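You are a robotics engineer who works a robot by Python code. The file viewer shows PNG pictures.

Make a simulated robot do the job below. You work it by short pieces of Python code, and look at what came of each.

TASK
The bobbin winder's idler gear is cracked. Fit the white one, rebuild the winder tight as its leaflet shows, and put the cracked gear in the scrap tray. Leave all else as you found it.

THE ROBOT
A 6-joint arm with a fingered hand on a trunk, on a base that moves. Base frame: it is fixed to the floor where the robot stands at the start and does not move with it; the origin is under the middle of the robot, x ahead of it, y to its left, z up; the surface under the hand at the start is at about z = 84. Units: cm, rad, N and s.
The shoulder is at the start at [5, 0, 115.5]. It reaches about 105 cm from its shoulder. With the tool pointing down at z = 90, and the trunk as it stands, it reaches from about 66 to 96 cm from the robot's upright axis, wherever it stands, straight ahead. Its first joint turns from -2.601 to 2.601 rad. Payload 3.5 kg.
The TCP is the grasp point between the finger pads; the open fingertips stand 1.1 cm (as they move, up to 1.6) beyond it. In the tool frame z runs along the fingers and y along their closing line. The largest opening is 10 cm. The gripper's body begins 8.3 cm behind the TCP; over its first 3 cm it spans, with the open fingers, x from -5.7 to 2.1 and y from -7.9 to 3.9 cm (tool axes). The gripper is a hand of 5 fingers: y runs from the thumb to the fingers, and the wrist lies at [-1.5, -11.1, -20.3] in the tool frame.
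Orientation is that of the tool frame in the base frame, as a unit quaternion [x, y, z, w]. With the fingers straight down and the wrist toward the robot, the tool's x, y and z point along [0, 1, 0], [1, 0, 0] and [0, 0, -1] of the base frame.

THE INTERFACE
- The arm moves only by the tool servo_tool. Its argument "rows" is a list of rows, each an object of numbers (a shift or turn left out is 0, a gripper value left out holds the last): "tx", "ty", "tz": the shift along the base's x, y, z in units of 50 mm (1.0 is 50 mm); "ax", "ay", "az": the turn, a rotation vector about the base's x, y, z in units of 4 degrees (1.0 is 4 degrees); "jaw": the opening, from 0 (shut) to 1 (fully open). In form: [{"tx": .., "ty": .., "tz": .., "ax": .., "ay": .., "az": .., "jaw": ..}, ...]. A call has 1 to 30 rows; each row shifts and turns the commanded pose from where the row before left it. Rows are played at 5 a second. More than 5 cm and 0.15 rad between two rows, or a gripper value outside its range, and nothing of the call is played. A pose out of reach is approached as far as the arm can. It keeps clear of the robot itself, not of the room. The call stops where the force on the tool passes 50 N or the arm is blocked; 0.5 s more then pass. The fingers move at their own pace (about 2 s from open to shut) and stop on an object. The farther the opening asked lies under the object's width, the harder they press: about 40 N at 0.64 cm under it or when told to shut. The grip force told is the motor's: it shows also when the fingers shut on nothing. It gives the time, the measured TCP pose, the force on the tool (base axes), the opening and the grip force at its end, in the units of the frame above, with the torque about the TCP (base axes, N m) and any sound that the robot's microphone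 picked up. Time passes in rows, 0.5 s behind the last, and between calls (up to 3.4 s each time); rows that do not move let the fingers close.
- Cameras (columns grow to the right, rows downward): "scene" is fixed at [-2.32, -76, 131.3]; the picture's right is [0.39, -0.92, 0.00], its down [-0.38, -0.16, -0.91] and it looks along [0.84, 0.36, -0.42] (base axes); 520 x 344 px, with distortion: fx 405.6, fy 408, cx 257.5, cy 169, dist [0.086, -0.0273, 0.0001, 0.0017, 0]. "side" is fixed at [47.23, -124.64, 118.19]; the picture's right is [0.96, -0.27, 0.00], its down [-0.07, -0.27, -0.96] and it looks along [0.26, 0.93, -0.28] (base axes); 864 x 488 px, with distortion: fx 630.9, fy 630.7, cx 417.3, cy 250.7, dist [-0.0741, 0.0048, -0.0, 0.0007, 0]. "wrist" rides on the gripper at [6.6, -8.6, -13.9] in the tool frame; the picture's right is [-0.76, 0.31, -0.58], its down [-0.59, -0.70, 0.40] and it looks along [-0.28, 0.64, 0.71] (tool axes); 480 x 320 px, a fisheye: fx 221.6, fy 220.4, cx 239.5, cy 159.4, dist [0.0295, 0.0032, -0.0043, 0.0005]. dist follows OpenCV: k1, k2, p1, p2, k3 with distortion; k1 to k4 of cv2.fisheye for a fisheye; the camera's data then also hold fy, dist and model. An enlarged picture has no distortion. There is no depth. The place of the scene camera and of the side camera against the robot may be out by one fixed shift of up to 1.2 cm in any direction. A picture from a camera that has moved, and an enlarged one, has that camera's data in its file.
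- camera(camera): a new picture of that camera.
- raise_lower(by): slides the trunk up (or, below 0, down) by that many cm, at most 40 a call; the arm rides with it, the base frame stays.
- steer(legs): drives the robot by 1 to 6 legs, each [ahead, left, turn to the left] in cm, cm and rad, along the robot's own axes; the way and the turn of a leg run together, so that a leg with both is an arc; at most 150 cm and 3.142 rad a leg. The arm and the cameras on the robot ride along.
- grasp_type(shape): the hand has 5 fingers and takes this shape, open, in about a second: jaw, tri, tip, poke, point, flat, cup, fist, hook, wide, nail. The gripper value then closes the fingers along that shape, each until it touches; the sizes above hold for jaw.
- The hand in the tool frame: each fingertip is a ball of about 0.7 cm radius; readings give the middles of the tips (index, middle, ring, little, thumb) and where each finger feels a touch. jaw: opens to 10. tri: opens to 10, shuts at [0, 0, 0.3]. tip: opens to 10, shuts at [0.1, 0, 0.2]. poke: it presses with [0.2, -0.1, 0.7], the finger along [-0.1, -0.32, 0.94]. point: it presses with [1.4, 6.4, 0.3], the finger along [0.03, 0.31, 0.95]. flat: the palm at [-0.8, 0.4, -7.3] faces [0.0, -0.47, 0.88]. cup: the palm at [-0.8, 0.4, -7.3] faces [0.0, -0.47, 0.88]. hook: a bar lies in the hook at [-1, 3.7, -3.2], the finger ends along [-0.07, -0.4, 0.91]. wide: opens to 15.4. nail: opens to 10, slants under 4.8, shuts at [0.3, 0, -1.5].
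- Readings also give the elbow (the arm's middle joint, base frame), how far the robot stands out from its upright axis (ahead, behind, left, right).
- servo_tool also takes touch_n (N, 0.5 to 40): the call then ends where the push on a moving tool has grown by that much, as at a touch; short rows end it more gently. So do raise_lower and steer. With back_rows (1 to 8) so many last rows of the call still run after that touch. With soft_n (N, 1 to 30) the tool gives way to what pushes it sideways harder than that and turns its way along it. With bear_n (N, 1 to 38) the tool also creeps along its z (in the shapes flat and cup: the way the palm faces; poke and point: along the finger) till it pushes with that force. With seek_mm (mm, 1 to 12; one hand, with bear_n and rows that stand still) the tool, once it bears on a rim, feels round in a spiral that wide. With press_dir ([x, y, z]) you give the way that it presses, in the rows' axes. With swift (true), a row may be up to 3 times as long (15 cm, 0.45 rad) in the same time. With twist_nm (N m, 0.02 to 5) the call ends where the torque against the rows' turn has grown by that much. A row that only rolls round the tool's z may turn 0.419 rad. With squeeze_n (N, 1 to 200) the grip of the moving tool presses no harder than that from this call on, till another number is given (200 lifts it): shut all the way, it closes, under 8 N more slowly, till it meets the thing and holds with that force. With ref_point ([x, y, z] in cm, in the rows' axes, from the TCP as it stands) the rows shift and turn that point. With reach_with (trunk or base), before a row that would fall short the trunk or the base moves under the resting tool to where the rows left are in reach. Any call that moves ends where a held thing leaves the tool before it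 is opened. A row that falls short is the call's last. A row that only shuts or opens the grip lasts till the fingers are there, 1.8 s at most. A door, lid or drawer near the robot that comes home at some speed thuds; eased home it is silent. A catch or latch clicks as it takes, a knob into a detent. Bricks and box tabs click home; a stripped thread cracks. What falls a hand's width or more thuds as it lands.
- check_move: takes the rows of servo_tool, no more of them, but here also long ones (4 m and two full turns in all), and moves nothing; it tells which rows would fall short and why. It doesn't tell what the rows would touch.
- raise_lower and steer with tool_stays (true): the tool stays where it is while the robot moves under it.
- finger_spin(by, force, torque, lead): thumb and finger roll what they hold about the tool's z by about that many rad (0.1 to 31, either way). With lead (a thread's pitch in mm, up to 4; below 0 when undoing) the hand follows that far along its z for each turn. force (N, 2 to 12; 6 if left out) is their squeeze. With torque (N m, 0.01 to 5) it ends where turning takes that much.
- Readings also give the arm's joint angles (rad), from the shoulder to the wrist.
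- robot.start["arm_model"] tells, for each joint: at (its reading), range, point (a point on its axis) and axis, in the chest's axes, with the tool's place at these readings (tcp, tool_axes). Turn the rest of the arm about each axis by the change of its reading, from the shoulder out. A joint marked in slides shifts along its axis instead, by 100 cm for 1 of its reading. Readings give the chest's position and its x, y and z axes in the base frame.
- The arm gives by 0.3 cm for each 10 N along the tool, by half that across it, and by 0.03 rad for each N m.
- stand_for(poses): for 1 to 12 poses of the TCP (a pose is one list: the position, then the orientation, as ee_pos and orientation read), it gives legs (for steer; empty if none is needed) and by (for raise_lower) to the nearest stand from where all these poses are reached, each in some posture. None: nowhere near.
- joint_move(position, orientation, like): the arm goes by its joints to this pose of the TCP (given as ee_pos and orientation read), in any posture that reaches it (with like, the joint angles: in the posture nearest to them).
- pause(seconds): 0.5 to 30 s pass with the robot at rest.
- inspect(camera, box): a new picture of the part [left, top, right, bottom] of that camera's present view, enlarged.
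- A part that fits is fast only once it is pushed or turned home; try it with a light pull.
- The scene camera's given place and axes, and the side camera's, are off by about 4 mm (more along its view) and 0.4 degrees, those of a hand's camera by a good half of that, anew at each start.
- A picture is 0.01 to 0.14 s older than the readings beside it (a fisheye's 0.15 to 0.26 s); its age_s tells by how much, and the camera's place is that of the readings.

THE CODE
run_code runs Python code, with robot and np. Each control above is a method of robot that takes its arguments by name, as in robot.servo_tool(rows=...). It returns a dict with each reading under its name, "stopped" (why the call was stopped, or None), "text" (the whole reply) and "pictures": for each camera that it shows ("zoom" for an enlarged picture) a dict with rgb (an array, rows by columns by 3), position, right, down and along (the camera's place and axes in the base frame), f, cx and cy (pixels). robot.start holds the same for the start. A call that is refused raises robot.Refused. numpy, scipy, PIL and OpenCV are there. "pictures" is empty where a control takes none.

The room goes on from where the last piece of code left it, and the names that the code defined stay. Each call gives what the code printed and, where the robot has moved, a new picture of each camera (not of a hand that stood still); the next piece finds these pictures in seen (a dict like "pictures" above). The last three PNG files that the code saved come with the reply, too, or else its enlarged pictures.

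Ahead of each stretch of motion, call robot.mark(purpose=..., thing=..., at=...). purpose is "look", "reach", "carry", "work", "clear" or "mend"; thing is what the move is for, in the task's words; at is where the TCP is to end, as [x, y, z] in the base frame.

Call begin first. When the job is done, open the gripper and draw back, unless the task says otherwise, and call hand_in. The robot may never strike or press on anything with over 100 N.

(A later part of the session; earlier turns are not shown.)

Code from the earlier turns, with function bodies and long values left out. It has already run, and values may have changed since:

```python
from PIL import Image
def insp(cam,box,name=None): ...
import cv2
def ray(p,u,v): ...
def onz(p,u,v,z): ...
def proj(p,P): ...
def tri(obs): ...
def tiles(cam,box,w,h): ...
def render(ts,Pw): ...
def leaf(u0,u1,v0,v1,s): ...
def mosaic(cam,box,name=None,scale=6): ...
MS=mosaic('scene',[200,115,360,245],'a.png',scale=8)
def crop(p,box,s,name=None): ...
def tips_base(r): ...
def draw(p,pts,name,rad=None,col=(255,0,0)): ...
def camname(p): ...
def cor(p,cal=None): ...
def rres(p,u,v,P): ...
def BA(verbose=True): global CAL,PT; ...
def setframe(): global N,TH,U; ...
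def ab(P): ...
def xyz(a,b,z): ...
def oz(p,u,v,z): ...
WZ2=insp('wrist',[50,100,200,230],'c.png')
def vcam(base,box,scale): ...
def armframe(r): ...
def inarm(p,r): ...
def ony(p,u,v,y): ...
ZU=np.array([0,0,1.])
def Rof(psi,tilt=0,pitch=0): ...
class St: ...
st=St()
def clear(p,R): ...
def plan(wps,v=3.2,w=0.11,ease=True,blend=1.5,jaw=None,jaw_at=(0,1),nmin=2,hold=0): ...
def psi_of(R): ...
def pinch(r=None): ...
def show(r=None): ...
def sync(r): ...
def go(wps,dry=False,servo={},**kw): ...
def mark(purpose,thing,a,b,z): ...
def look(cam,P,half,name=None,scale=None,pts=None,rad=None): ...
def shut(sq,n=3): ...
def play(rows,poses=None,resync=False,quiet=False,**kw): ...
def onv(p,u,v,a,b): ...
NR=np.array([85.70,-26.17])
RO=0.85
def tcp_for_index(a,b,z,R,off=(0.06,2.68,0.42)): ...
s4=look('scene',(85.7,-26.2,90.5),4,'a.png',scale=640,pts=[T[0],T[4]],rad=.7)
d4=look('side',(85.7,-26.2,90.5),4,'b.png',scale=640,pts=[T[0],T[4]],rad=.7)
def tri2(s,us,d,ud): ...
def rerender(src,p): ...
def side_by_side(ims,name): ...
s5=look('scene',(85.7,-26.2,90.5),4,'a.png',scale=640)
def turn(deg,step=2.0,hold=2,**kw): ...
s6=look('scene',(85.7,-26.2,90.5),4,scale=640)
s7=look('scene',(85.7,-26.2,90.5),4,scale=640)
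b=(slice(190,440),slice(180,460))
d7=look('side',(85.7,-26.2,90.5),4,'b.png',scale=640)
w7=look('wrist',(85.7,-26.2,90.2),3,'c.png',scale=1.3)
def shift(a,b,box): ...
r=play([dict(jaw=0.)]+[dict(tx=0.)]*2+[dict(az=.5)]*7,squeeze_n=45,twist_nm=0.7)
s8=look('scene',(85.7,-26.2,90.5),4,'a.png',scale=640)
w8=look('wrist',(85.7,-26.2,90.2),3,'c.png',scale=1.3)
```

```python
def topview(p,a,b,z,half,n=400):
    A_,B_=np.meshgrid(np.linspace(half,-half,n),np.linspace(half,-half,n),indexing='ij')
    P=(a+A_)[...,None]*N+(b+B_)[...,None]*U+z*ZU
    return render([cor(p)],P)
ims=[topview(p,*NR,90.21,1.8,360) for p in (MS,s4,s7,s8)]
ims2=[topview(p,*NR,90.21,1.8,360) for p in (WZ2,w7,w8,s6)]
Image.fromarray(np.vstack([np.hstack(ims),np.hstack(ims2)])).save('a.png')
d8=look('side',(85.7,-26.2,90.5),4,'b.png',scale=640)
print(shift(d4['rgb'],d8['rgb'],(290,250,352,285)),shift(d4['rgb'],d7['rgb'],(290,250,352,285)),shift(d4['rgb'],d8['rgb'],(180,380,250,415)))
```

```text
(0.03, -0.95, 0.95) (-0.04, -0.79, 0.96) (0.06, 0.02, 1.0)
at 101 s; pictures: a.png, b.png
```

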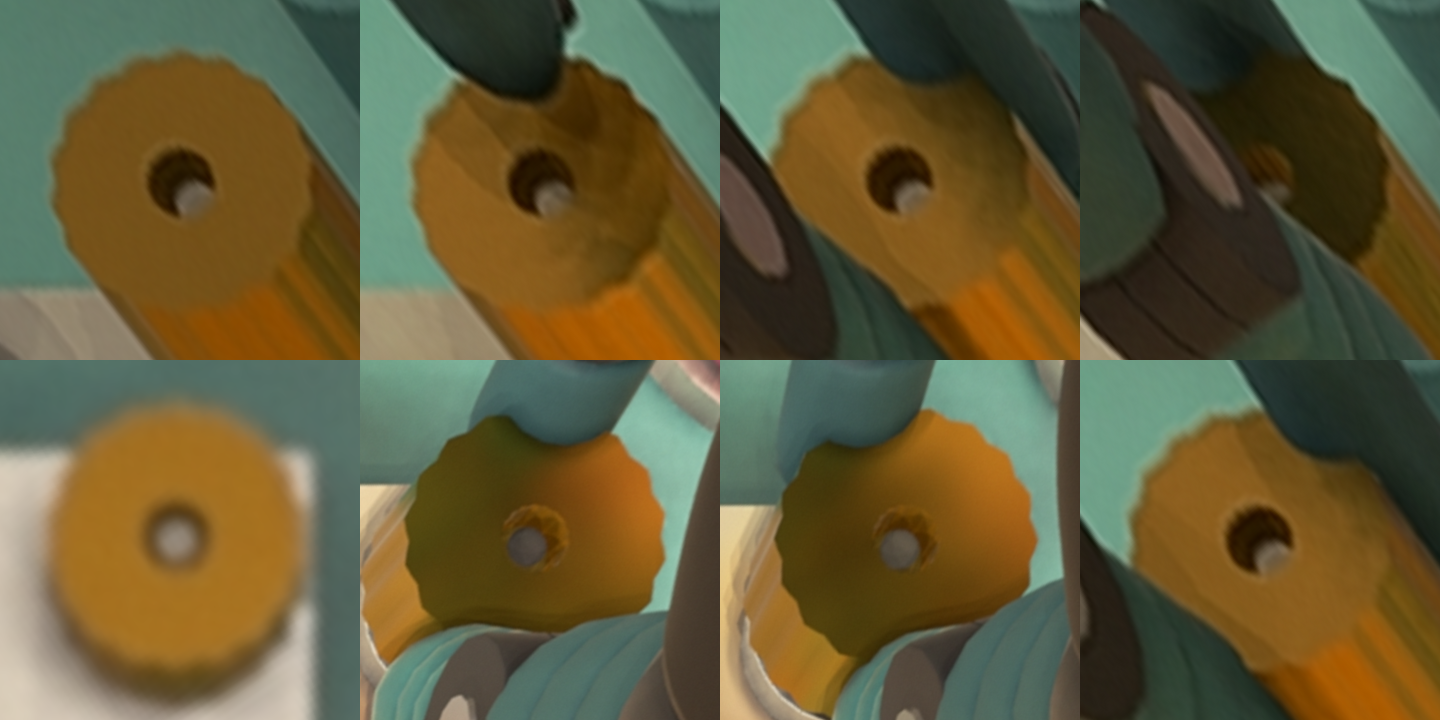

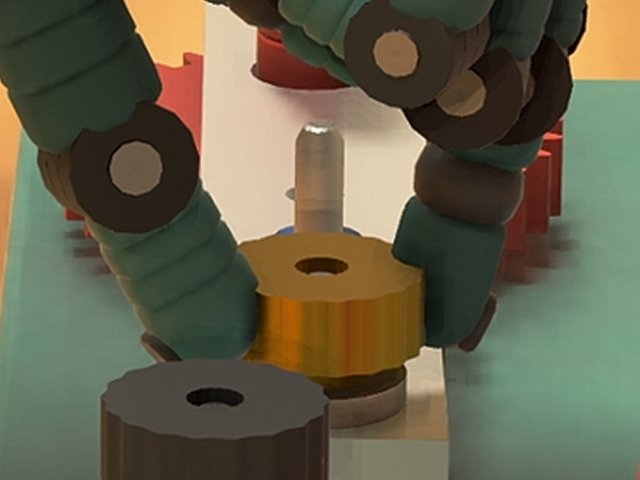

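```python
def phase(p,a,b,z,nfl=18,r0=1.15,r1=1.4,sect=None):
    th=np.radians(np.arange(0,360,.5)); rr=np.linspace(r0,r1,12)
    P=(a+rr[:,None]*np.cos(th))[...,None]*N+(b+rr[:,None]*np.sin(th))[...,None]*U+z*ZU
    return render([cor(p)],P)
r=play([dict(jaw=.38),dict(tx=0.)],quiet=True)
r=go([(xyz(*NR,89.97),Rof(-35))],w=.14,ease=False)
s9=look('scene',(85.7,-26.2,90.5),4,scale=640)
r=shut(24,3)
r=turn(24,step=3,twist_nm=0.7,hold=0);print(r['fingertips'][0],r['fingertips'][4])
s10=look('scene',(85.7,-26.2,90.5),4,scale=640)
b=(slice(190,440),slice(180,460))
Image.fromarray(np.hstack([s4['rgb'][b],s9['rgb'][b],s10['rgb'][b]])).resize((1260,375),Image.BICUBIC).save('a.png')
for nm,s in [('s9',s9),('s10',s10)]:
    print(nm,'hole',shift(s4['rgb'],s['rgb'],(285,250,350,288)),'side',shift(s4['rgb'],s['rgb'],(280,305,390,395)),'washer',shift(s4['rgb'],s['rgb'],(270,400,390,440)))
```

```text
t 109.7 tcp [ 85.77  -26.337  89.9  ] cmd [ 85.7  -26.17  89.97] psi -35.3 F [ 0.443 -0.062 -0.1  ] T [ 0.003 -0.041  0.03 ] gap 3.24 grip 0.0 chest z 121.73
   idx [ 87.924 -27.899  89.487] thumb [ 83.649 -24.834  89.573] mid [ 85.787 -26.367  89.53 ] clear 3.1 L 73.2
   > joints allow a turn about the tool's z of: [0.698, -2.094]
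   > stops so far: 1
t 111.6 tcp [ 85.785 -26.226  89.87 ] cmd [ 85.7  -26.17  89.97] psi -35.1 F [2.144 2.725 0.6  ] T [-0.003  0.009  0.08 ] gap 1.61 grip 24.0 chest z 121.73
   idx [ 87.096 -27.145  89.602] thumb [ 84.354 -25.22   89.568] mid [ 85.725 -26.183  89.585] clear 3.1 L 73.2
   > mean force: [0.67, 0.52, 0.02]
   > touch: [[-0.18, 1.13, 0.28], -, -, -, [-0.11, -1.34, 0.38]]
   > joints allow a turn about the tool's z of: [0.698, -2.094]
   > stops so far: 1
t 113.7 tcp [ 85.817 -26.131  89.86 ] cmd [ 85.7  -26.17  89.97] psi -11.7 F [3.871 7.315 0.1  ] T [-0.035 -0.085 -0.18 ] gap 1.76 grip 23.8 chest z 121.68
   idx [ 87.289 -26.477  89.559] thumb [ 84.43  -25.089  89.659] mid [ 85.86  -25.783  89.609] clear 5.7 L 71.0
   > touch: [[0.0, 1.15, 0.32], -, -, -, [0.27, -1.25, 0.21]]
   > joints allow a turn about the tool's z of: [1.222, -1.745]
   > stops so far: 1
[-0.04, 1.51, 0.31] [0.74, -1.57, 0.19]
s9 hole (-0.26, -0.38, 0.9) side (-8.0, -0.78, 0.86) washer (0.47, -0.63, 0.96)
s10 hole (0.22, -0.83, 0.96) side (-3.57, -1.61, 0.96) washer (0.25, -0.81, 0.94)
at 114 s; pictures: scene, wrist, side, a.png
```

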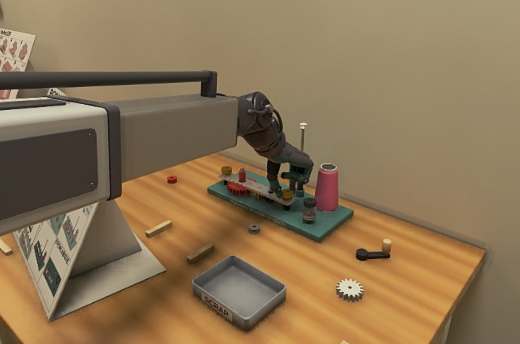

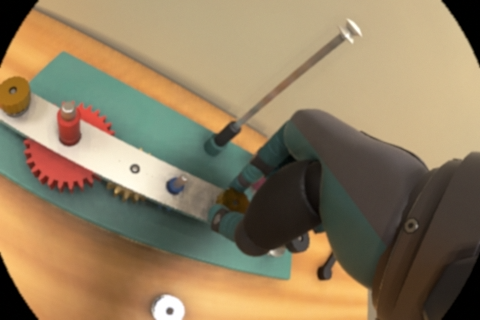

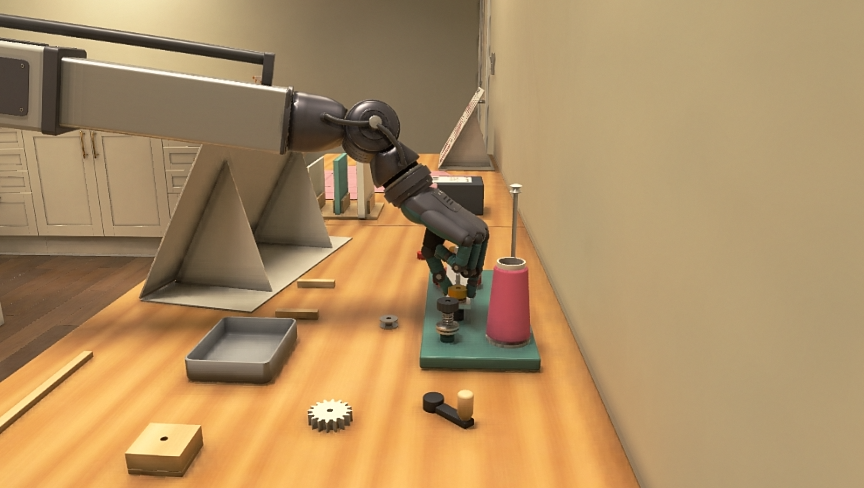

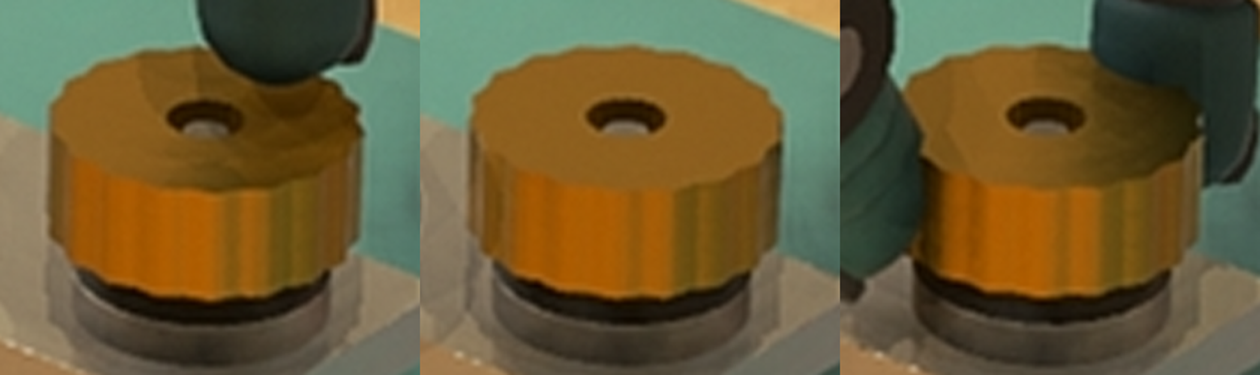

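```python
S_=[]
for k in range(2):
    r=play([dict(jaw=0.,az=.75)]+[dict(az=.75)]*5,squeeze_n=30,twist_nm=0.6);print(r['fingertips'][0],r['fingertips'][4])
    S_.append(look('wrist',(85.7,-26.2,90.2),3,scale=1.3))
    if r['stopped']: break
d9=look('side',(85.7,-26.2,90.5),4,'b.png',scale=640)
print(shift(d4['rgb'],d9['rgb'],(290,250,352,285)),shift(d4['rgb'],d9['rgb'],(180,380,250,415)))
Image.fromarray(np.hstack([topview(p,*NR,90.21,2.2,400) for p in [w7,w8]+S_])).save('a.png')
```

```text
t 115.3 tcp [ 85.525 -25.765  89.9  ] cmd [ 85.7  -26.17  89.97] psi 6.6 F [-2.24  10.746  0.3  ] T [ 0.032 -0.063 -0.13 ] gap 1.69 grip 29.9 chest z 121.75
   idx [ 87.013 -25.393  89.674] thumb [ 84.034 -26.007  89.646] mid [ 85.523 -25.7    89.66 ] clear 7.9 L 70.4
   > touch: [[0.1, 1.13, 0.31], -, -, -, [-0.22, -1.07, 0.21]]
   > joints allow a turn about the tool's z of: [1.571, -1.396]
   > stops so far: 1
[0.2, 1.52, 0.23] [-0.07, -1.51, 0.25]
t 116.9 tcp [ 85.598 -25.952  89.81 ] cmd [ 85.7  -26.17  89.97] psi 24.7 F [-6.38   9.566  0.9  ] T [-0.006 -0.044 -0.09 ] gap 1.45 grip 30.2 chest z 121.75
   idx [ 86.895 -25.133  89.583] thumb [ 84.255 -26.548  89.618] mid [ 85.575 -25.84   89.601] clear 10.5 L 71.5
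   > touch: [[0.08, 1.06, 0.31], -, -, -, [-0.17, -1.07, 0.28]]
   > joints allow a turn about the tool's z of: [1.745, -1.047]
   > stops so far: 1
[0.2, 1.52, 0.23] [0.02, -1.47, 0.19]
(0.14, -1.5, 0.92) (0.05, 0.03, 1.0)
at 117 s; pictures: scene, wrist, side, b.png, a.png
```

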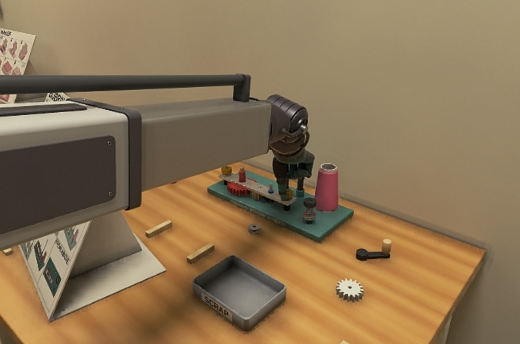

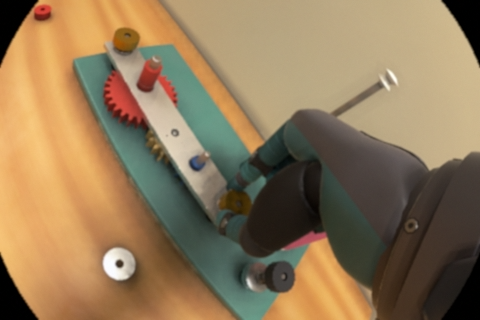

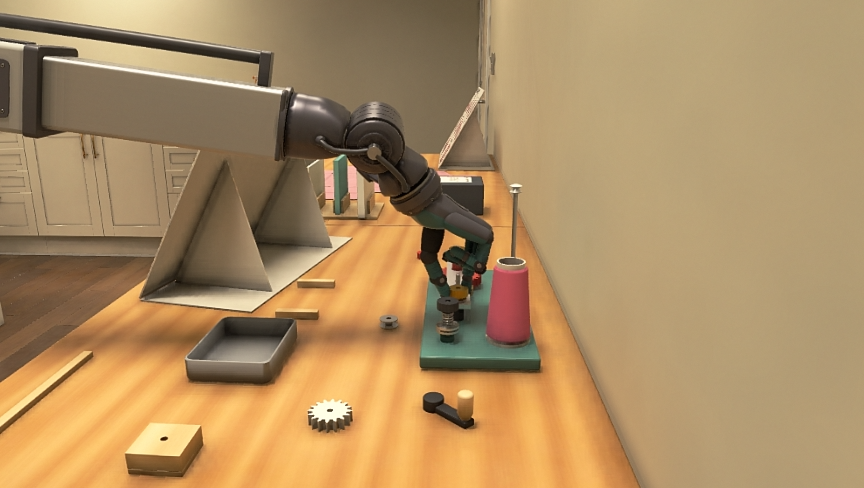

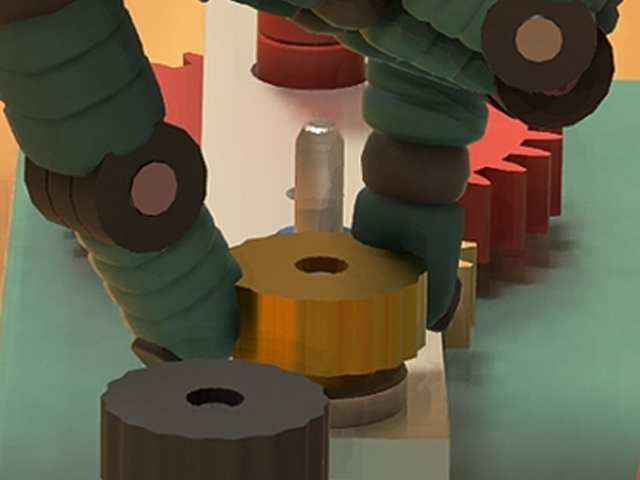

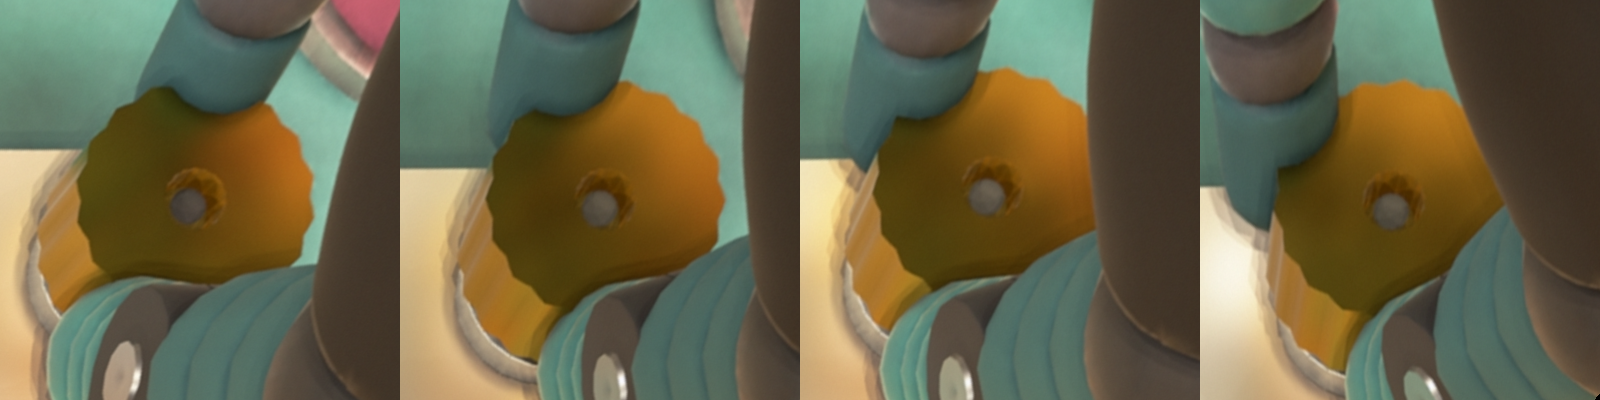

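```python
r=play([dict(jaw=0.,az=.75)]+[dict(az=.75)]*4+[dict(tx=0.)]*2,squeeze_n=12,twist_nm=0.6);print(r['fingertips'][0],r['fingertips'][4])
r=play([dict(jaw=.42),dict(tx=0.)],quiet=True)
Rr=Rof(-15)
IOFF=np.array([0.0,2.78,0.40])
p1=tcp_for_index(NR[0]+RO,NR[1],91.1,Rr,IOFF)
mark('reach','right thumb nut',*ab(p1))
r=go([(xyz(*NR,91.9),Rof(22)),(p1+[0,0,.4],Rof(-10)),(p1,Rr)],v=1.2,w=.13,blend=.5)
T=tips_base(r);print(r['fingertips'])
s11=look('scene',(85.7,-26.2,90.5),4,'a.png',scale=640,pts=[T[0]],rad=.7)
d11=look('side',(85.7,-26.2,90.5),4,'b.png',scale=640,pts=[T[0]],rad=.7)
print(shift(d4['rgb'],d11['rgb'],(290,250,335,285)),shift(d4['rgb'],d11['rgb'],(230,290,330,350)))
```

```text
t 118.4 tcp [ 85.642 -25.958  89.81 ] cmd [ 85.7  -26.17  89.97] psi 39.9 F [-4.415  7.8    0.2  ] T [-0.     0.032  0.   ] gap 1.5 grip 11.5 chest z 121.75
   idx [ 86.591 -24.864  89.54 ] thumb [ 84.202 -27.15   89.52 ] mid [ 85.397 -26.007  89.53 ] clear 12.1 L 73.1
   > mean force: [-1.54, 8.76, -0.56]
   > touch: [[0.05, 1.01, 0.31], -, -, -, [-0.15, -1.25, 0.29]]
   > joints allow a turn about the tool's z of: [2.094, -0.698]
   > stops so far: 1
[0.23, 1.43, 0.27] [0.01, -1.87, 0.29]
t 125.4 tcp [ 83.912 -25.643  91.36 ] cmd [ 83.865 -25.45   91.5  ] psi -15.1 F [-0.002  0.632  0.1  ] T [0.019 0.006 0.02 ] gap 3.91 grip 0.1 chest z 121.66
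   idx [ 86.578 -26.36   90.937] thumb [ 80.975 -24.821  91.172] mid [ 83.777 -25.591  91.055] clear 4.6 L 69.3
   > joints allow a turn about the tool's z of: [1.222, -1.92]
   > stops so far: 1
[[0.0, 2.76, 0.43], [-0.75, -1.26, -3.07], [-2.32, -1.65, -4.1], [-3.28, -1.52, -4.83], [0.03, -3.05, 0.18]]
(0.31, -1.31, 0.93) (-8.0, -2.79, 0.79)
at 125 s; pictures: scene, wrist, side, a.png, b.png
```

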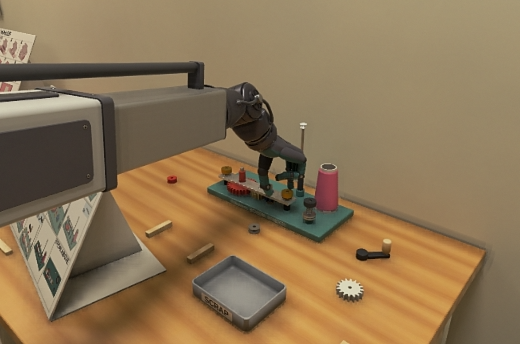

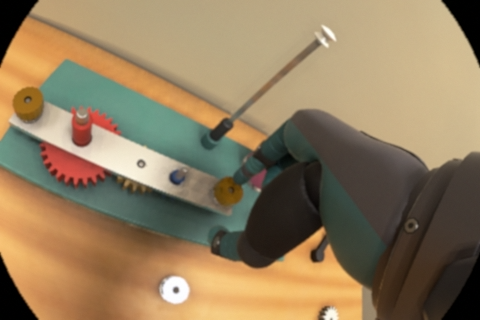

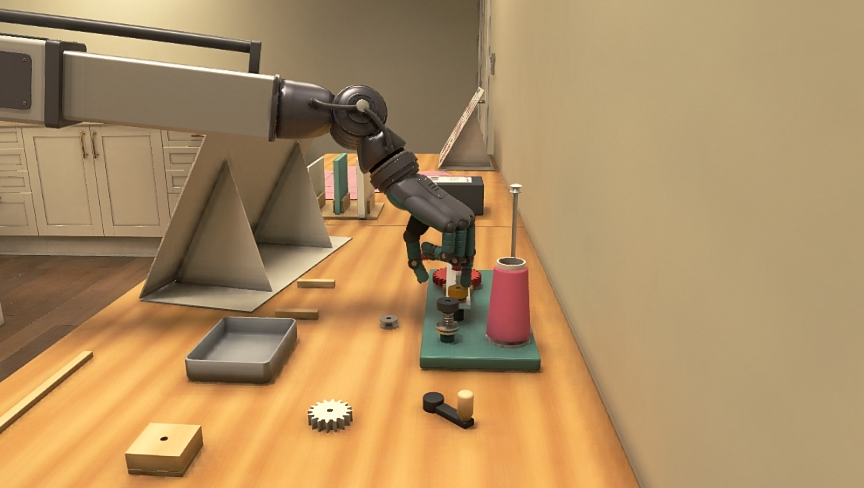

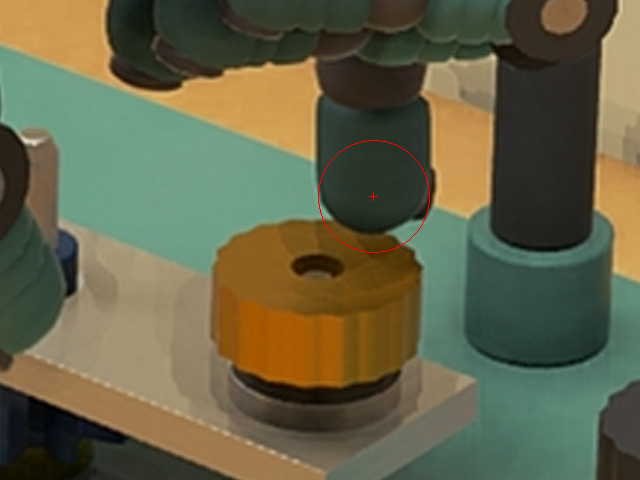

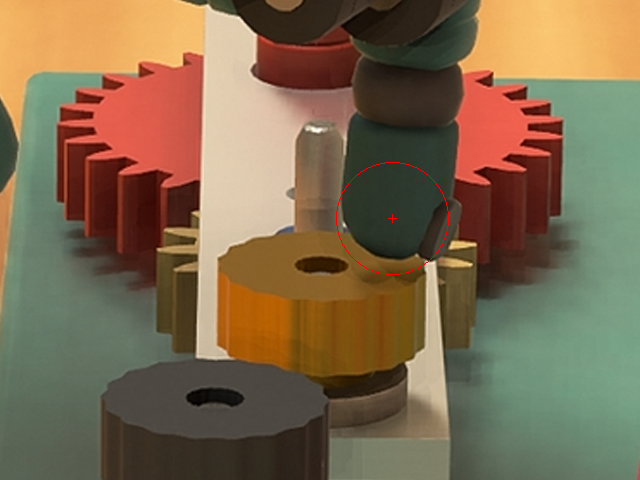

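```python
print(tri2(s11,(373,177),d11,(400,203)))
def orbit(turns,n,ang0,Rad=0.95,force=4,hold=0,**kw):
    """index circles; ang0 = present angle (deg, from N toward U); +turns = to the left (undo)"""
    th=np.radians(ang0)+np.linspace(0,2*np.pi*turns,n+1)
    P=Rad*(np.cos(th)[:,None]*N+np.sin(th)[:,None]*U); D=np.diff(P,axis=0)/5
    rows=[dict(tx=0.)]*hold+[dict(tx=float(d[0]),ty=float(d[1])) for d in D]
    r=play(rows,bear_n=force,quiet=True,**kw)
    st.p[2]=r['ee_pos'][2]; show(r); return r
mark('work','right thumb nut',*ab(st.p))
r=orbit(2,28,0,hold=2); print(r['fingertips'][0])
s12=look('scene',(85.7,-26.2,90.5),4,'a.png',scale=640)
d12=look('side',(85.7,-26.2,90.5),4,'b.png',scale=640)
```

```text
(array([ 86.682, -26.256,  91.119]), [0.02, 0.02])
t 131.9 tcp [ 84.214 -26.354  90.9  ] cmd [ 83.865 -25.45   90.9  ] psi -15.6 F [  7.047 -10.924   3.7  ] T [-0.094 -0.19  -0.23 ] gap 3.68 grip 0.0 chest z 121.67
   idx [ 86.357 -26.872  90.581] thumb [ 81.459 -25.638  90.453] mid [ 83.908 -26.255  90.517] clear 5.0 L 69.5
   > touch: [[0.25, 2.56, 0.98], -, -, -, -]
   > joints allow a turn about the tool's z of: [1.222, -1.92]
   > stops so far: 1
[0.08, 2.2, 0.34]
at 132 s; pictures: scene, wrist, side, a.png, b.png
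```

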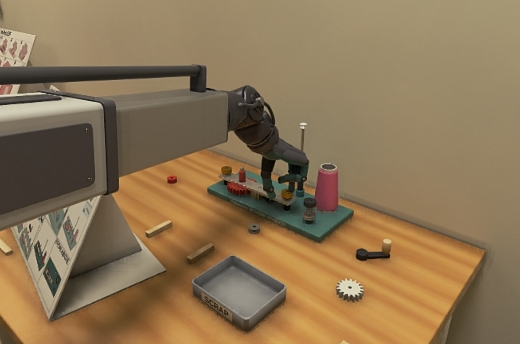

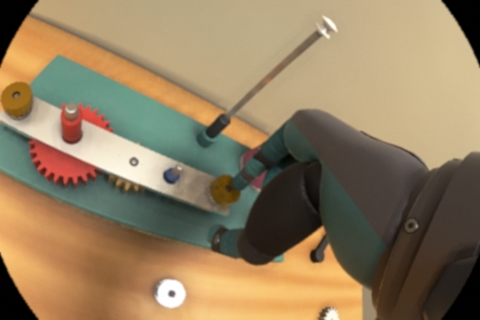

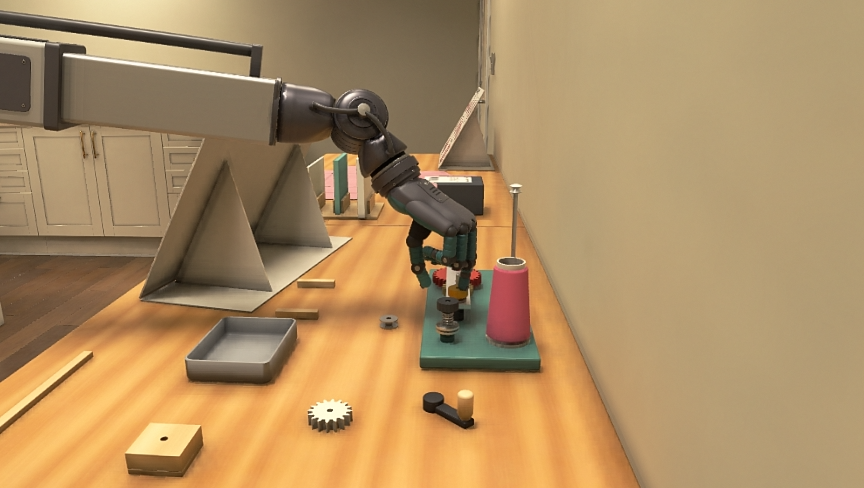

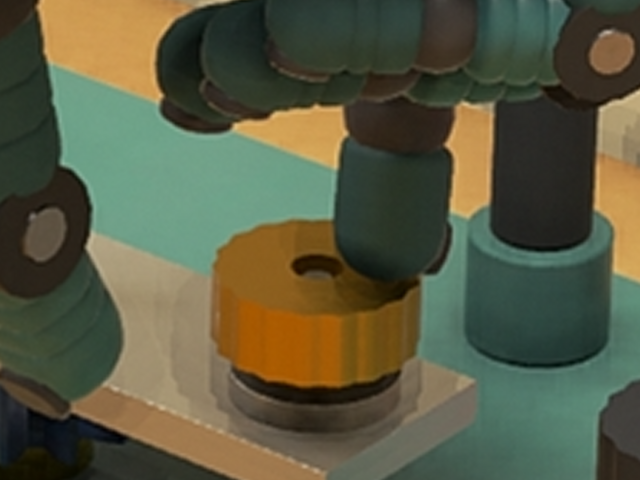

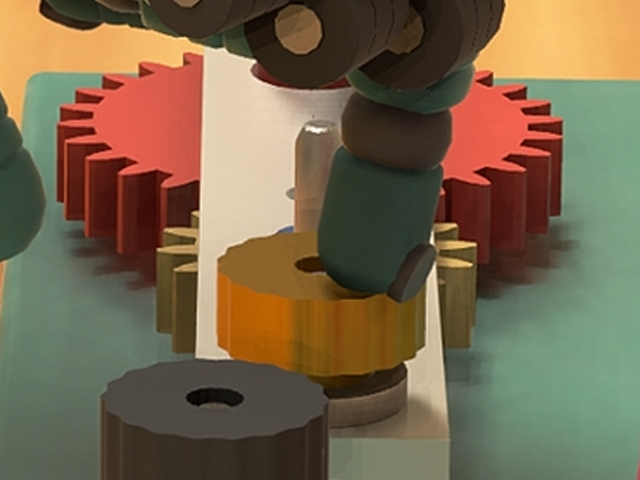

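```python
mark('mend','right thumb nut',*ab(st.p+[0,0,1.2]))
r=go([(st.p+xyz(.3,-.4,.5),st.R),(st.p+xyz(.3,-.4,1.3),st.R)],v=.6,blend=.2,servo=dict(squeeze_n=200))
Rr=Rof(-15,0,-12)
print('tool z',ab(Rr.apply([0,0,1])))
IO2=np.array([0.08,5.48,-0.02])
p1=tcp_for_index(NR[0]+.9,NR[1],91.3,Rr,IO2); print(ab(p1),clear(p1,Rr))
```

```text
t 133.4 tcp [ 84.22  -26.214  92.04 ] cmd [ 84.165 -25.85   92.2  ] psi -15.2 F [-0.061 -0.759 -0.2  ] T [-0.013 -0.025 -0.02 ] gap 3.33 grip 0.1 chest z 121.64
   idx [ 86.936 -26.943  91.683] thumb [ 81.459 -25.515  91.607] mid [ 84.197 -26.229  91.645] clear 5.0 L 69.4
   > joints allow a turn about the tool's z of: [1.222, -1.92]
   > stops so far: 1
tool z [ 0.201 -0.054 -0.978]
[ 81.406 -24.861  90.141] (np.float64(2.0176385166145057), np.float64(64.5435311858197))
at 133 s; pictures: scene, wrist, side
```

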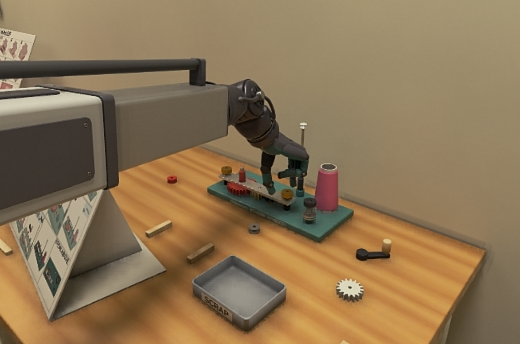

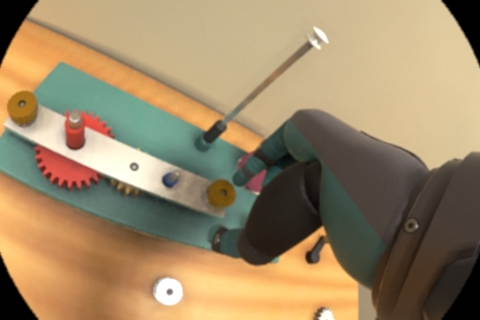

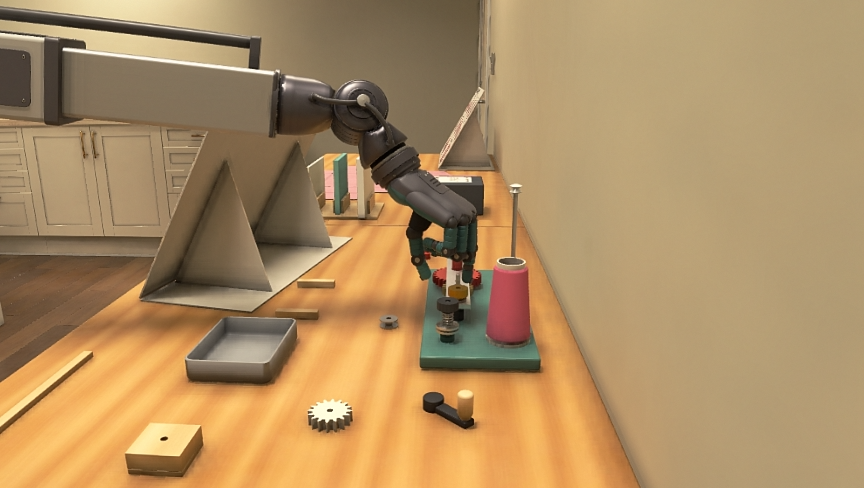

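```python
Rr=Rof(0,0,-12)
p1=tcp_for_index(NR[0]+.85,NR[1],91.25,Rr,IO2)
mark('reach','right thumb nut',*ab(p1))
r=go([(p1+[0,0,.9],Rr),(p1,Rr)],v=1.0,w=.08,blend=.4,jaw=1.0,jaw_at=(0,.8),hold=2)
T=tips_base(r);print(r['fingertips'])
s11=look('scene',(85.7,-26.2,90.5),4,'a.png',scale=640,pts=[T[0]],rad=.7)
d11=look('side',(85.7,-26.2,90.5),4,'b.png',scale=640,pts=[T[0]],rad=.7)
print(shift(d4['rgb'],d11['rgb'],(290,250,335,285)))
```

```text
t 135.8 tcp [ 81.296 -26.522  89.94 ] cmd [ 81.194 -26.25   90.091] psi -0.2 F [-0.823  0.251 -0.5  ] T [ 0.    -0.032 -0.01 ] gap 9.95 grip 0.0 chest z 121.64
   idx [ 86.932 -26.49   91.222] thumb [ 75.798 -26.474  88.483] mid [ 81.365 -26.482  89.853] clear 6.3 L 63.0
   > mean force: [-0.97, -0.02, 1.4]
   > joints allow a turn about the tool's z of: [2.269, -2.443]
   > stops so far: 1
[[0.05, 5.78, -0.09], [-0.75, -1.26, -3.07], [-2.32, -1.65, -4.1], [-3.28, -1.52, -4.83], [0.03, -5.68, 0.29]]
(0.06, -1.41, 0.92)
at 136 s; pictures: scene, wrist, side, a.png, b.png
```

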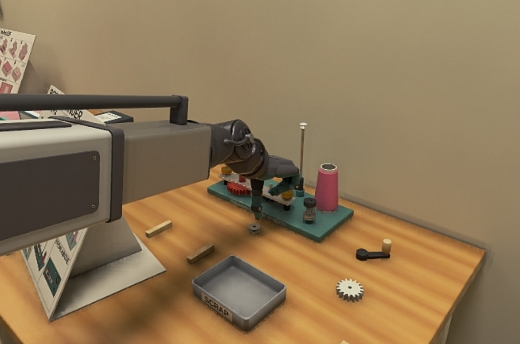

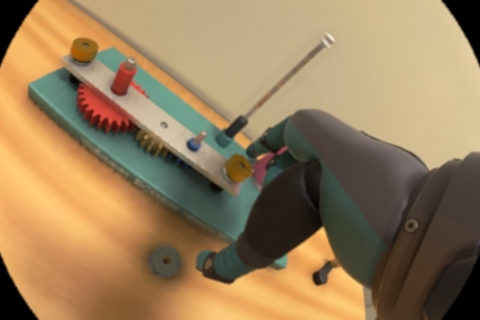

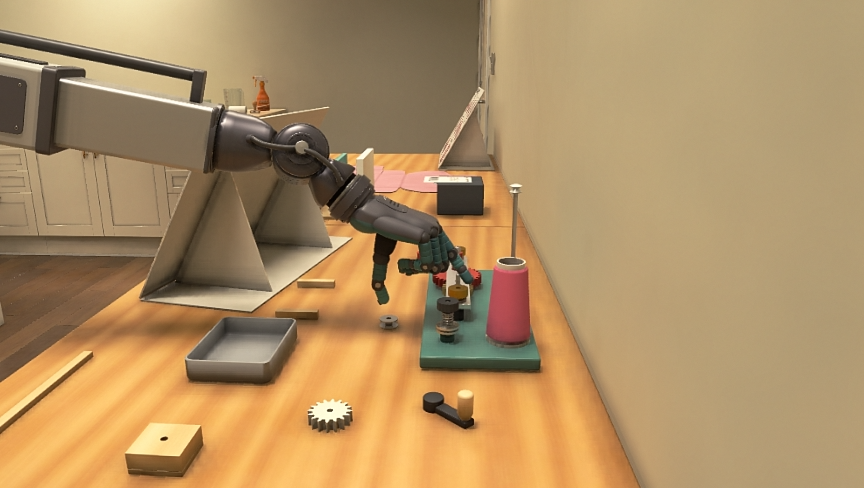

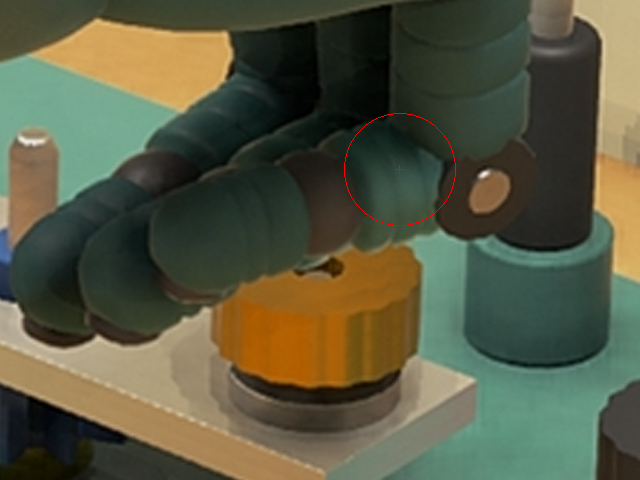

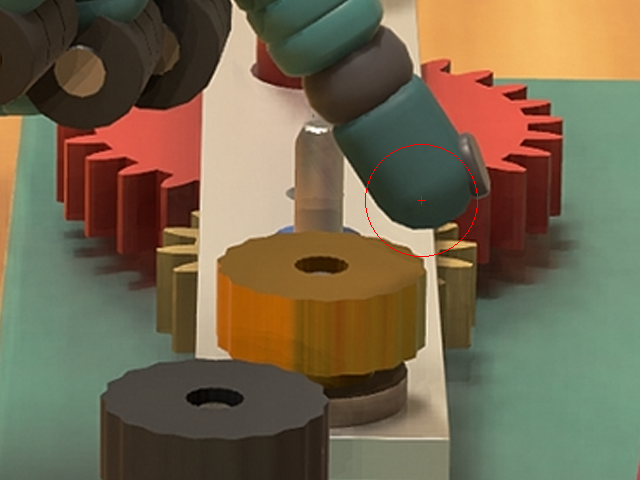

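```python
w11=look('wrist',(86,-26.2,90.8),3,'c.png',scale=1.3,pts=[T[0],xyz(*NR,90.23)],rad=.7)
print(proj(cor(w11),[T[0],xyz(*NR,90.23)]))
```

```text
[[380.384 253.945]
 [273.971 362.452]]
at 136 s; pictures: c.png
```

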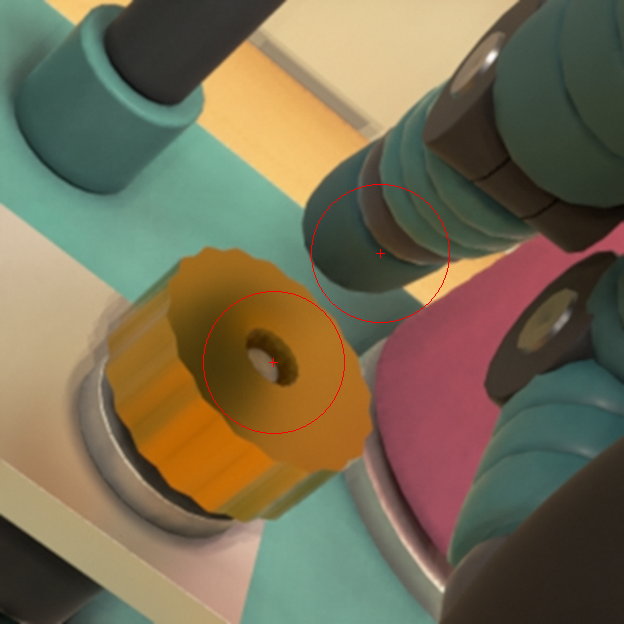

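```python
tip,e=tri2(w11,(374,230),d11,(416,172));print(tip,e)
d=np.array([NR[0]+.85,NR[1],90.98])-tip; d=np.clip(d,-.8,.8); print(d)
r=go([(st.p+xyz(*d),st.R)],v=.5)
mark('work','right thumb nut',*ab(st.p))
r=orbit(2,28,0,Rad=.9,force=4,hold=2,press_dir=[0,0,-1]); print(r['fingertips'][0])
d12=look('side',(85.7,-26.2,90.5),4,'b.png',scale=640)
w12=look('wrist',(86,-26.2,90.8),3,'c.png',scale=1.0)
```

```text
[ 86.854 -26.206  91.475] [0.03, 0.03]
[-0.304  0.036 -0.495]
t 136.5 tcp [ 80.935 -26.453  89.62 ] cmd [ 80.89  -26.214  89.596] psi -0.2 F [-0.441 -0.887  1.   ] T [ 0.028  0.01  -0.05 ] gap 9.99 grip 0.0 chest z 121.64
   idx [ 86.371 -26.411  90.932] thumb [ 75.315 -26.395  88.116] mid [ 80.843 -26.403  89.524] clear 6.2 L 62.7
   > touch: [[-0.05, 5.4, 0.48], -, -, -, -]
   > joints allow a turn about the tool's z of: [2.269, -2.443]
   > stops so far: 1
t 143.0 tcp [ 81.056 -26.592  89.84 ] cmd [ 80.89  -26.214  89.84 ] psi -0.2 F [0.695 0.128 2.   ] T [ 0.016 -0.079  0.   ] gap 9.99 grip 0.0 chest z 121.63
   idx [ 85.865 -26.577  90.878] thumb [ 75.442 -26.535  88.312] mid [ 80.653 -26.556  89.595] clear 6.3 L 62.7
   > touch: [[-0.11, 4.84, 0.57], -, -, -, -]
   > joints allow a turn about the tool's z of: [2.269, -2.443]
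   > stops so far: 1
[0.03, 4.92, 0.0]
at 143 s; pictures: scene, wrist, side, b.png, c.png
```

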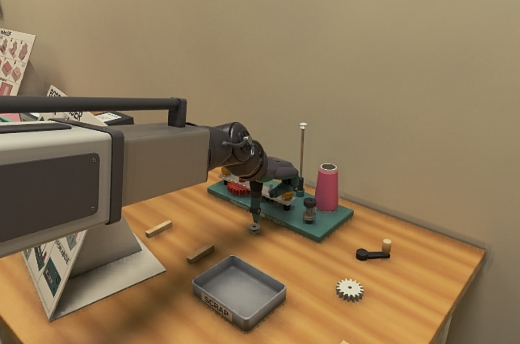

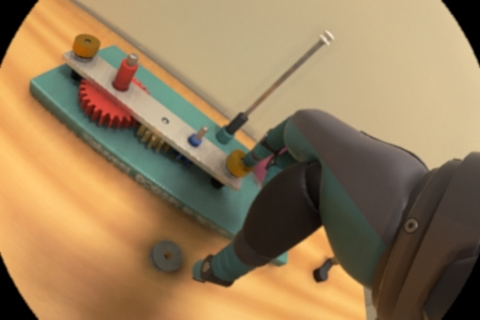

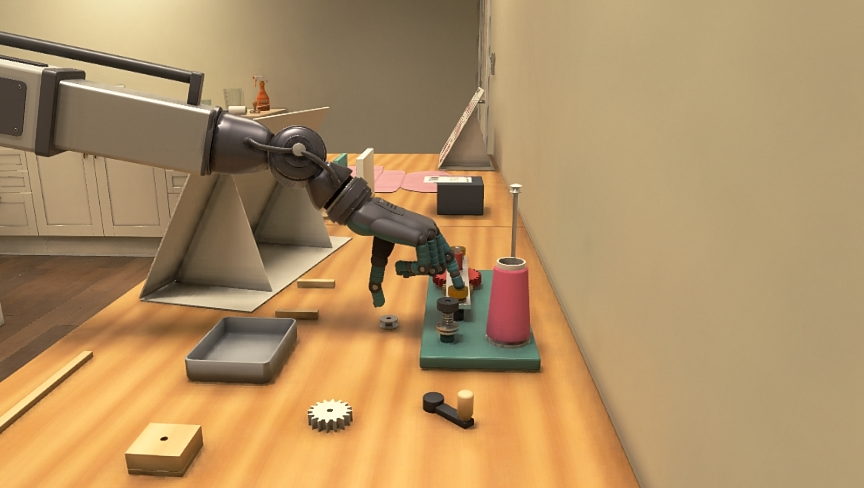

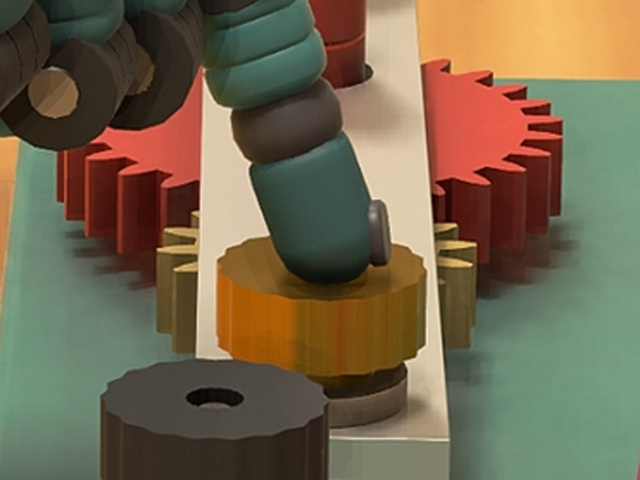

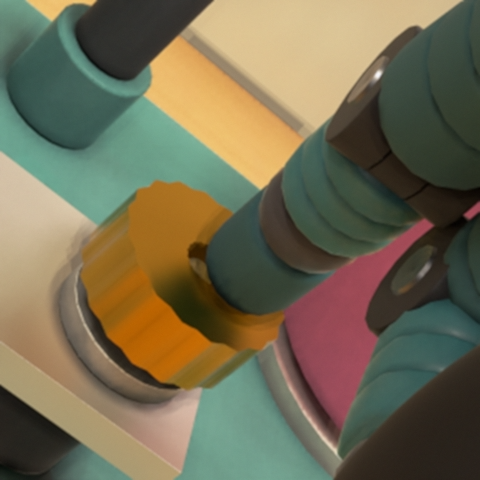

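```python
Rr=Rof(-28)
mark('mend','right thumb nut',*NR,90.0)
r=go([(st.p+[0,0,1.2],st.R),(xyz(*NR,92.2),Rr),(xyz(*NR,91.6),Rr)],v=1.3,w=.11,blend=.5,jaw=.36,jaw_at=(.15,.9),hold=1)
T=tips_base(r);print(r['fingertips'])
s11=look('scene',(85.7,-26.2,90.5),4,'a.png',scale=640,pts=[T[0],T[4]],rad=.7)
d11=look('side',(85.7,-26.2,90.5),4,'b.png',scale=640,pts=[T[0],T[4]],rad=.7)
print(shift(d4['rgb'],d11['rgb'],(290,250,335,285)))
```

```text
t 145.5 tcp [ 85.928 -26.526  91.7  ] cmd [ 85.7  -26.17  91.6 ] psi -28.0 F [ 0.315  0.317 -0.5  ] T [-0.025  0.044 -0.01 ] gap 3.73 grip 0.0 chest z 121.64
   idx [ 88.098 -27.689  91.298] thumb [ 83.356 -25.147  91.39 ] mid [ 85.727 -26.418  91.344] clear 4.1 L 72.1
   > joints allow a turn about the tool's z of: [0.873, -1.92]
   > stops so far: 1
[[-0.01, 2.46, 0.41], [-0.75, -1.26, -3.07], [-2.32, -1.65, -4.1], [-3.37, -1.64, -4.9], [0.01, -2.92, 0.3]]
(0.16, -1.4, 0.93)
at 146 s; pictures: scene, wrist, side, a.png, b.png
```

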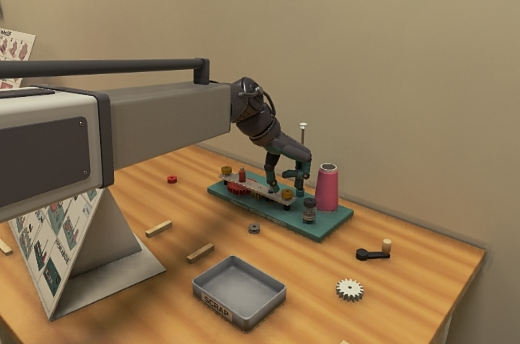

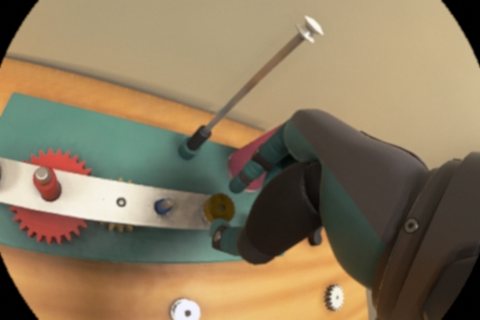

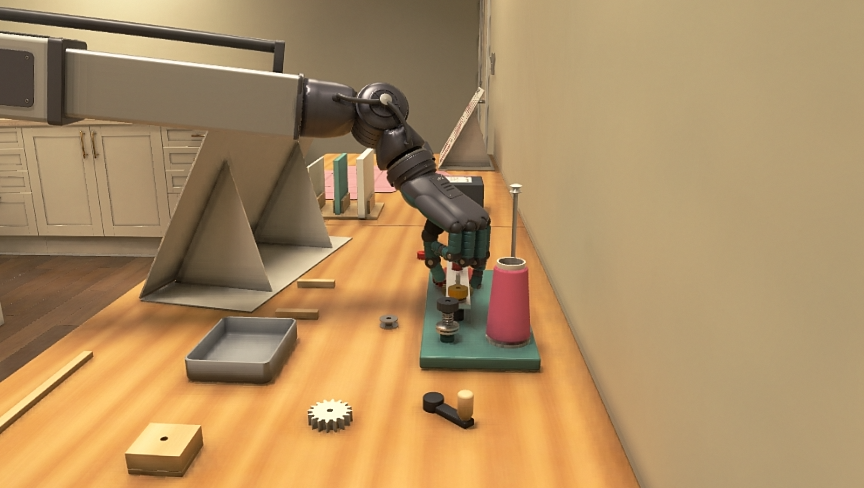

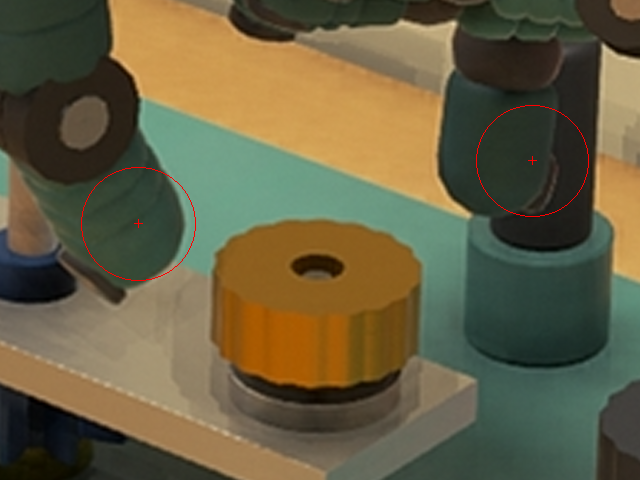

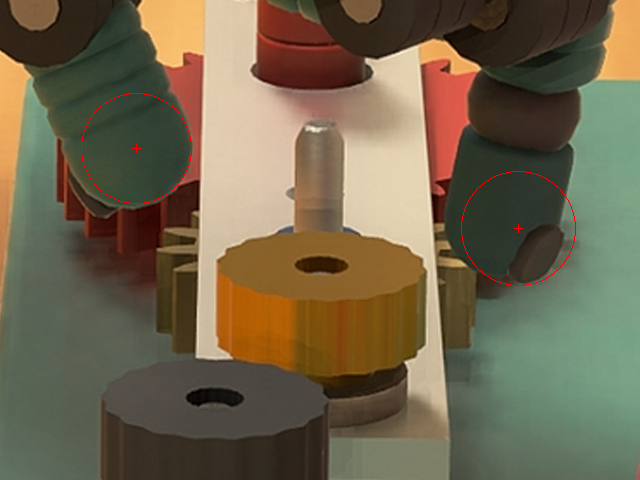

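```python
i_,e1=tri2(s11,(494,160),d11,(503,225));t_,e2=tri2(s11,(128,226),d11,(135,153));print(i_,t_,(i_+t_)/2,np.linalg.norm(i_-t_),e1,e2)
mid=(i_+t_)/2; h=np.linalg.norm((i_-t_)[:2])/2
POFF=mid-ab(st.p); print('pinch offset from cmd',POFF)
def loop_pts(h,Rc=1.5,sgn=1):
    B=h-Rc
    half=[(-1.55,-B-.12),(-.8,-B-.1),(0,-B),(.8,-B-.1),(1.55,-B-.12),(2.05,0)]
    pts=half+[(-x,-y) for x,y in half]
    return [(sgn*x,y) for x,y in pts]
def rub(center,psi,h,nloop,sgn=1,Rc=1.5,dz=0,first=True,last=True,**kw):
    """center: cmd TCP (ab) with the pinch centred on the nut; sgn +1 undoes"""
    R=Rof(psi);X=R.apply([1,0,0]);Y=R.apply([0,1,0]); L=loop_pts(h,Rc,sgn)
    seq=([(-sgn*1.2,0),(-sgn*1.9,-.3)] if first else [])+L*nloop
    if last: seq=seq[:-1]+[(-sgn*1.7,.2),(0,0)]
    P=[st.p]+[xyz(*center)+x*X+y*Y+ZU*dz*(i+1)/len(seq) for i,(x,y) in enumerate(seq)]
    rows=[dict(tx=float(d[0]),ty=float(d[1]),tz=float(d[2])) for d in np.diff(P,axis=0)/5]
    return play(rows,**kw)
cR=np.array([NR[0],NR[1],89.75])-POFF
mark('work','right thumb nut',*cR)
r=go([(xyz(*cR),Rr)],v=1.0,servo=dict(squeeze_n=8))
r=rub(cR,-28,h,2);print(r['fingertips'][0],r['fingertips'][4])
s12=look('scene',(85.7,-26.2,90.5),4,'a.png',scale=640)
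d12=look('side',(85.7,-26.2,90.5),4,'b.png',scale=640)
print(shift(d4['rgb'],d12['rgb'],(290,250,335,285)))
```

```text
[ 87.935 -27.213  91.191] [ 83.339 -24.994  91.296] [ 85.637 -26.103  91.243] 5.104870461905507 [0.02, 0.02] [0.02, 0.02]
pinch offset from cmd [-0.063  0.067 -0.357]
t 146.3 tcp [ 85.871 -26.482  90.06 ] cmd [ 85.763 -26.237  90.107] psi -28.0 F [-0.094 -0.348 -0.1  ] T [ 0.006  0.013 -0.04 ] gap 3.54 grip 0.1 chest z 121.64
   idx [ 88.108 -27.625  89.679] thumb [ 83.577 -25.239  89.781] mid [ 85.843 -26.432  89.73 ] clear 4.0 L 72.3
   > joints allow a turn about the tool's z of: [0.873, -1.92]
   > stops so far: 1
t 152.1 tcp [ 86.108 -26.434  90.06 ] cmd [ 85.763 -26.237  90.107] psi -28.0 F [-0.002  0.949 -0.5  ] T [0.028 0.01  0.02 ] gap 3.34 grip 0.0 chest z 121.64
   idx [ 88.345 -27.578  89.681] thumb [ 83.814 -25.192  89.778] mid [ 86.08  -26.385  89.73 ] clear 4.0 L 72.5
   > joints allow a turn about the tool's z of: [0.873, -1.92]
   > stops so far: 1
[0.04, 2.51, 0.39] [0.02, -2.61, 0.27]
(0.06, -1.4, 0.93)
at 152 s; pictures: scene, wrist, side, a.png, b.png
```

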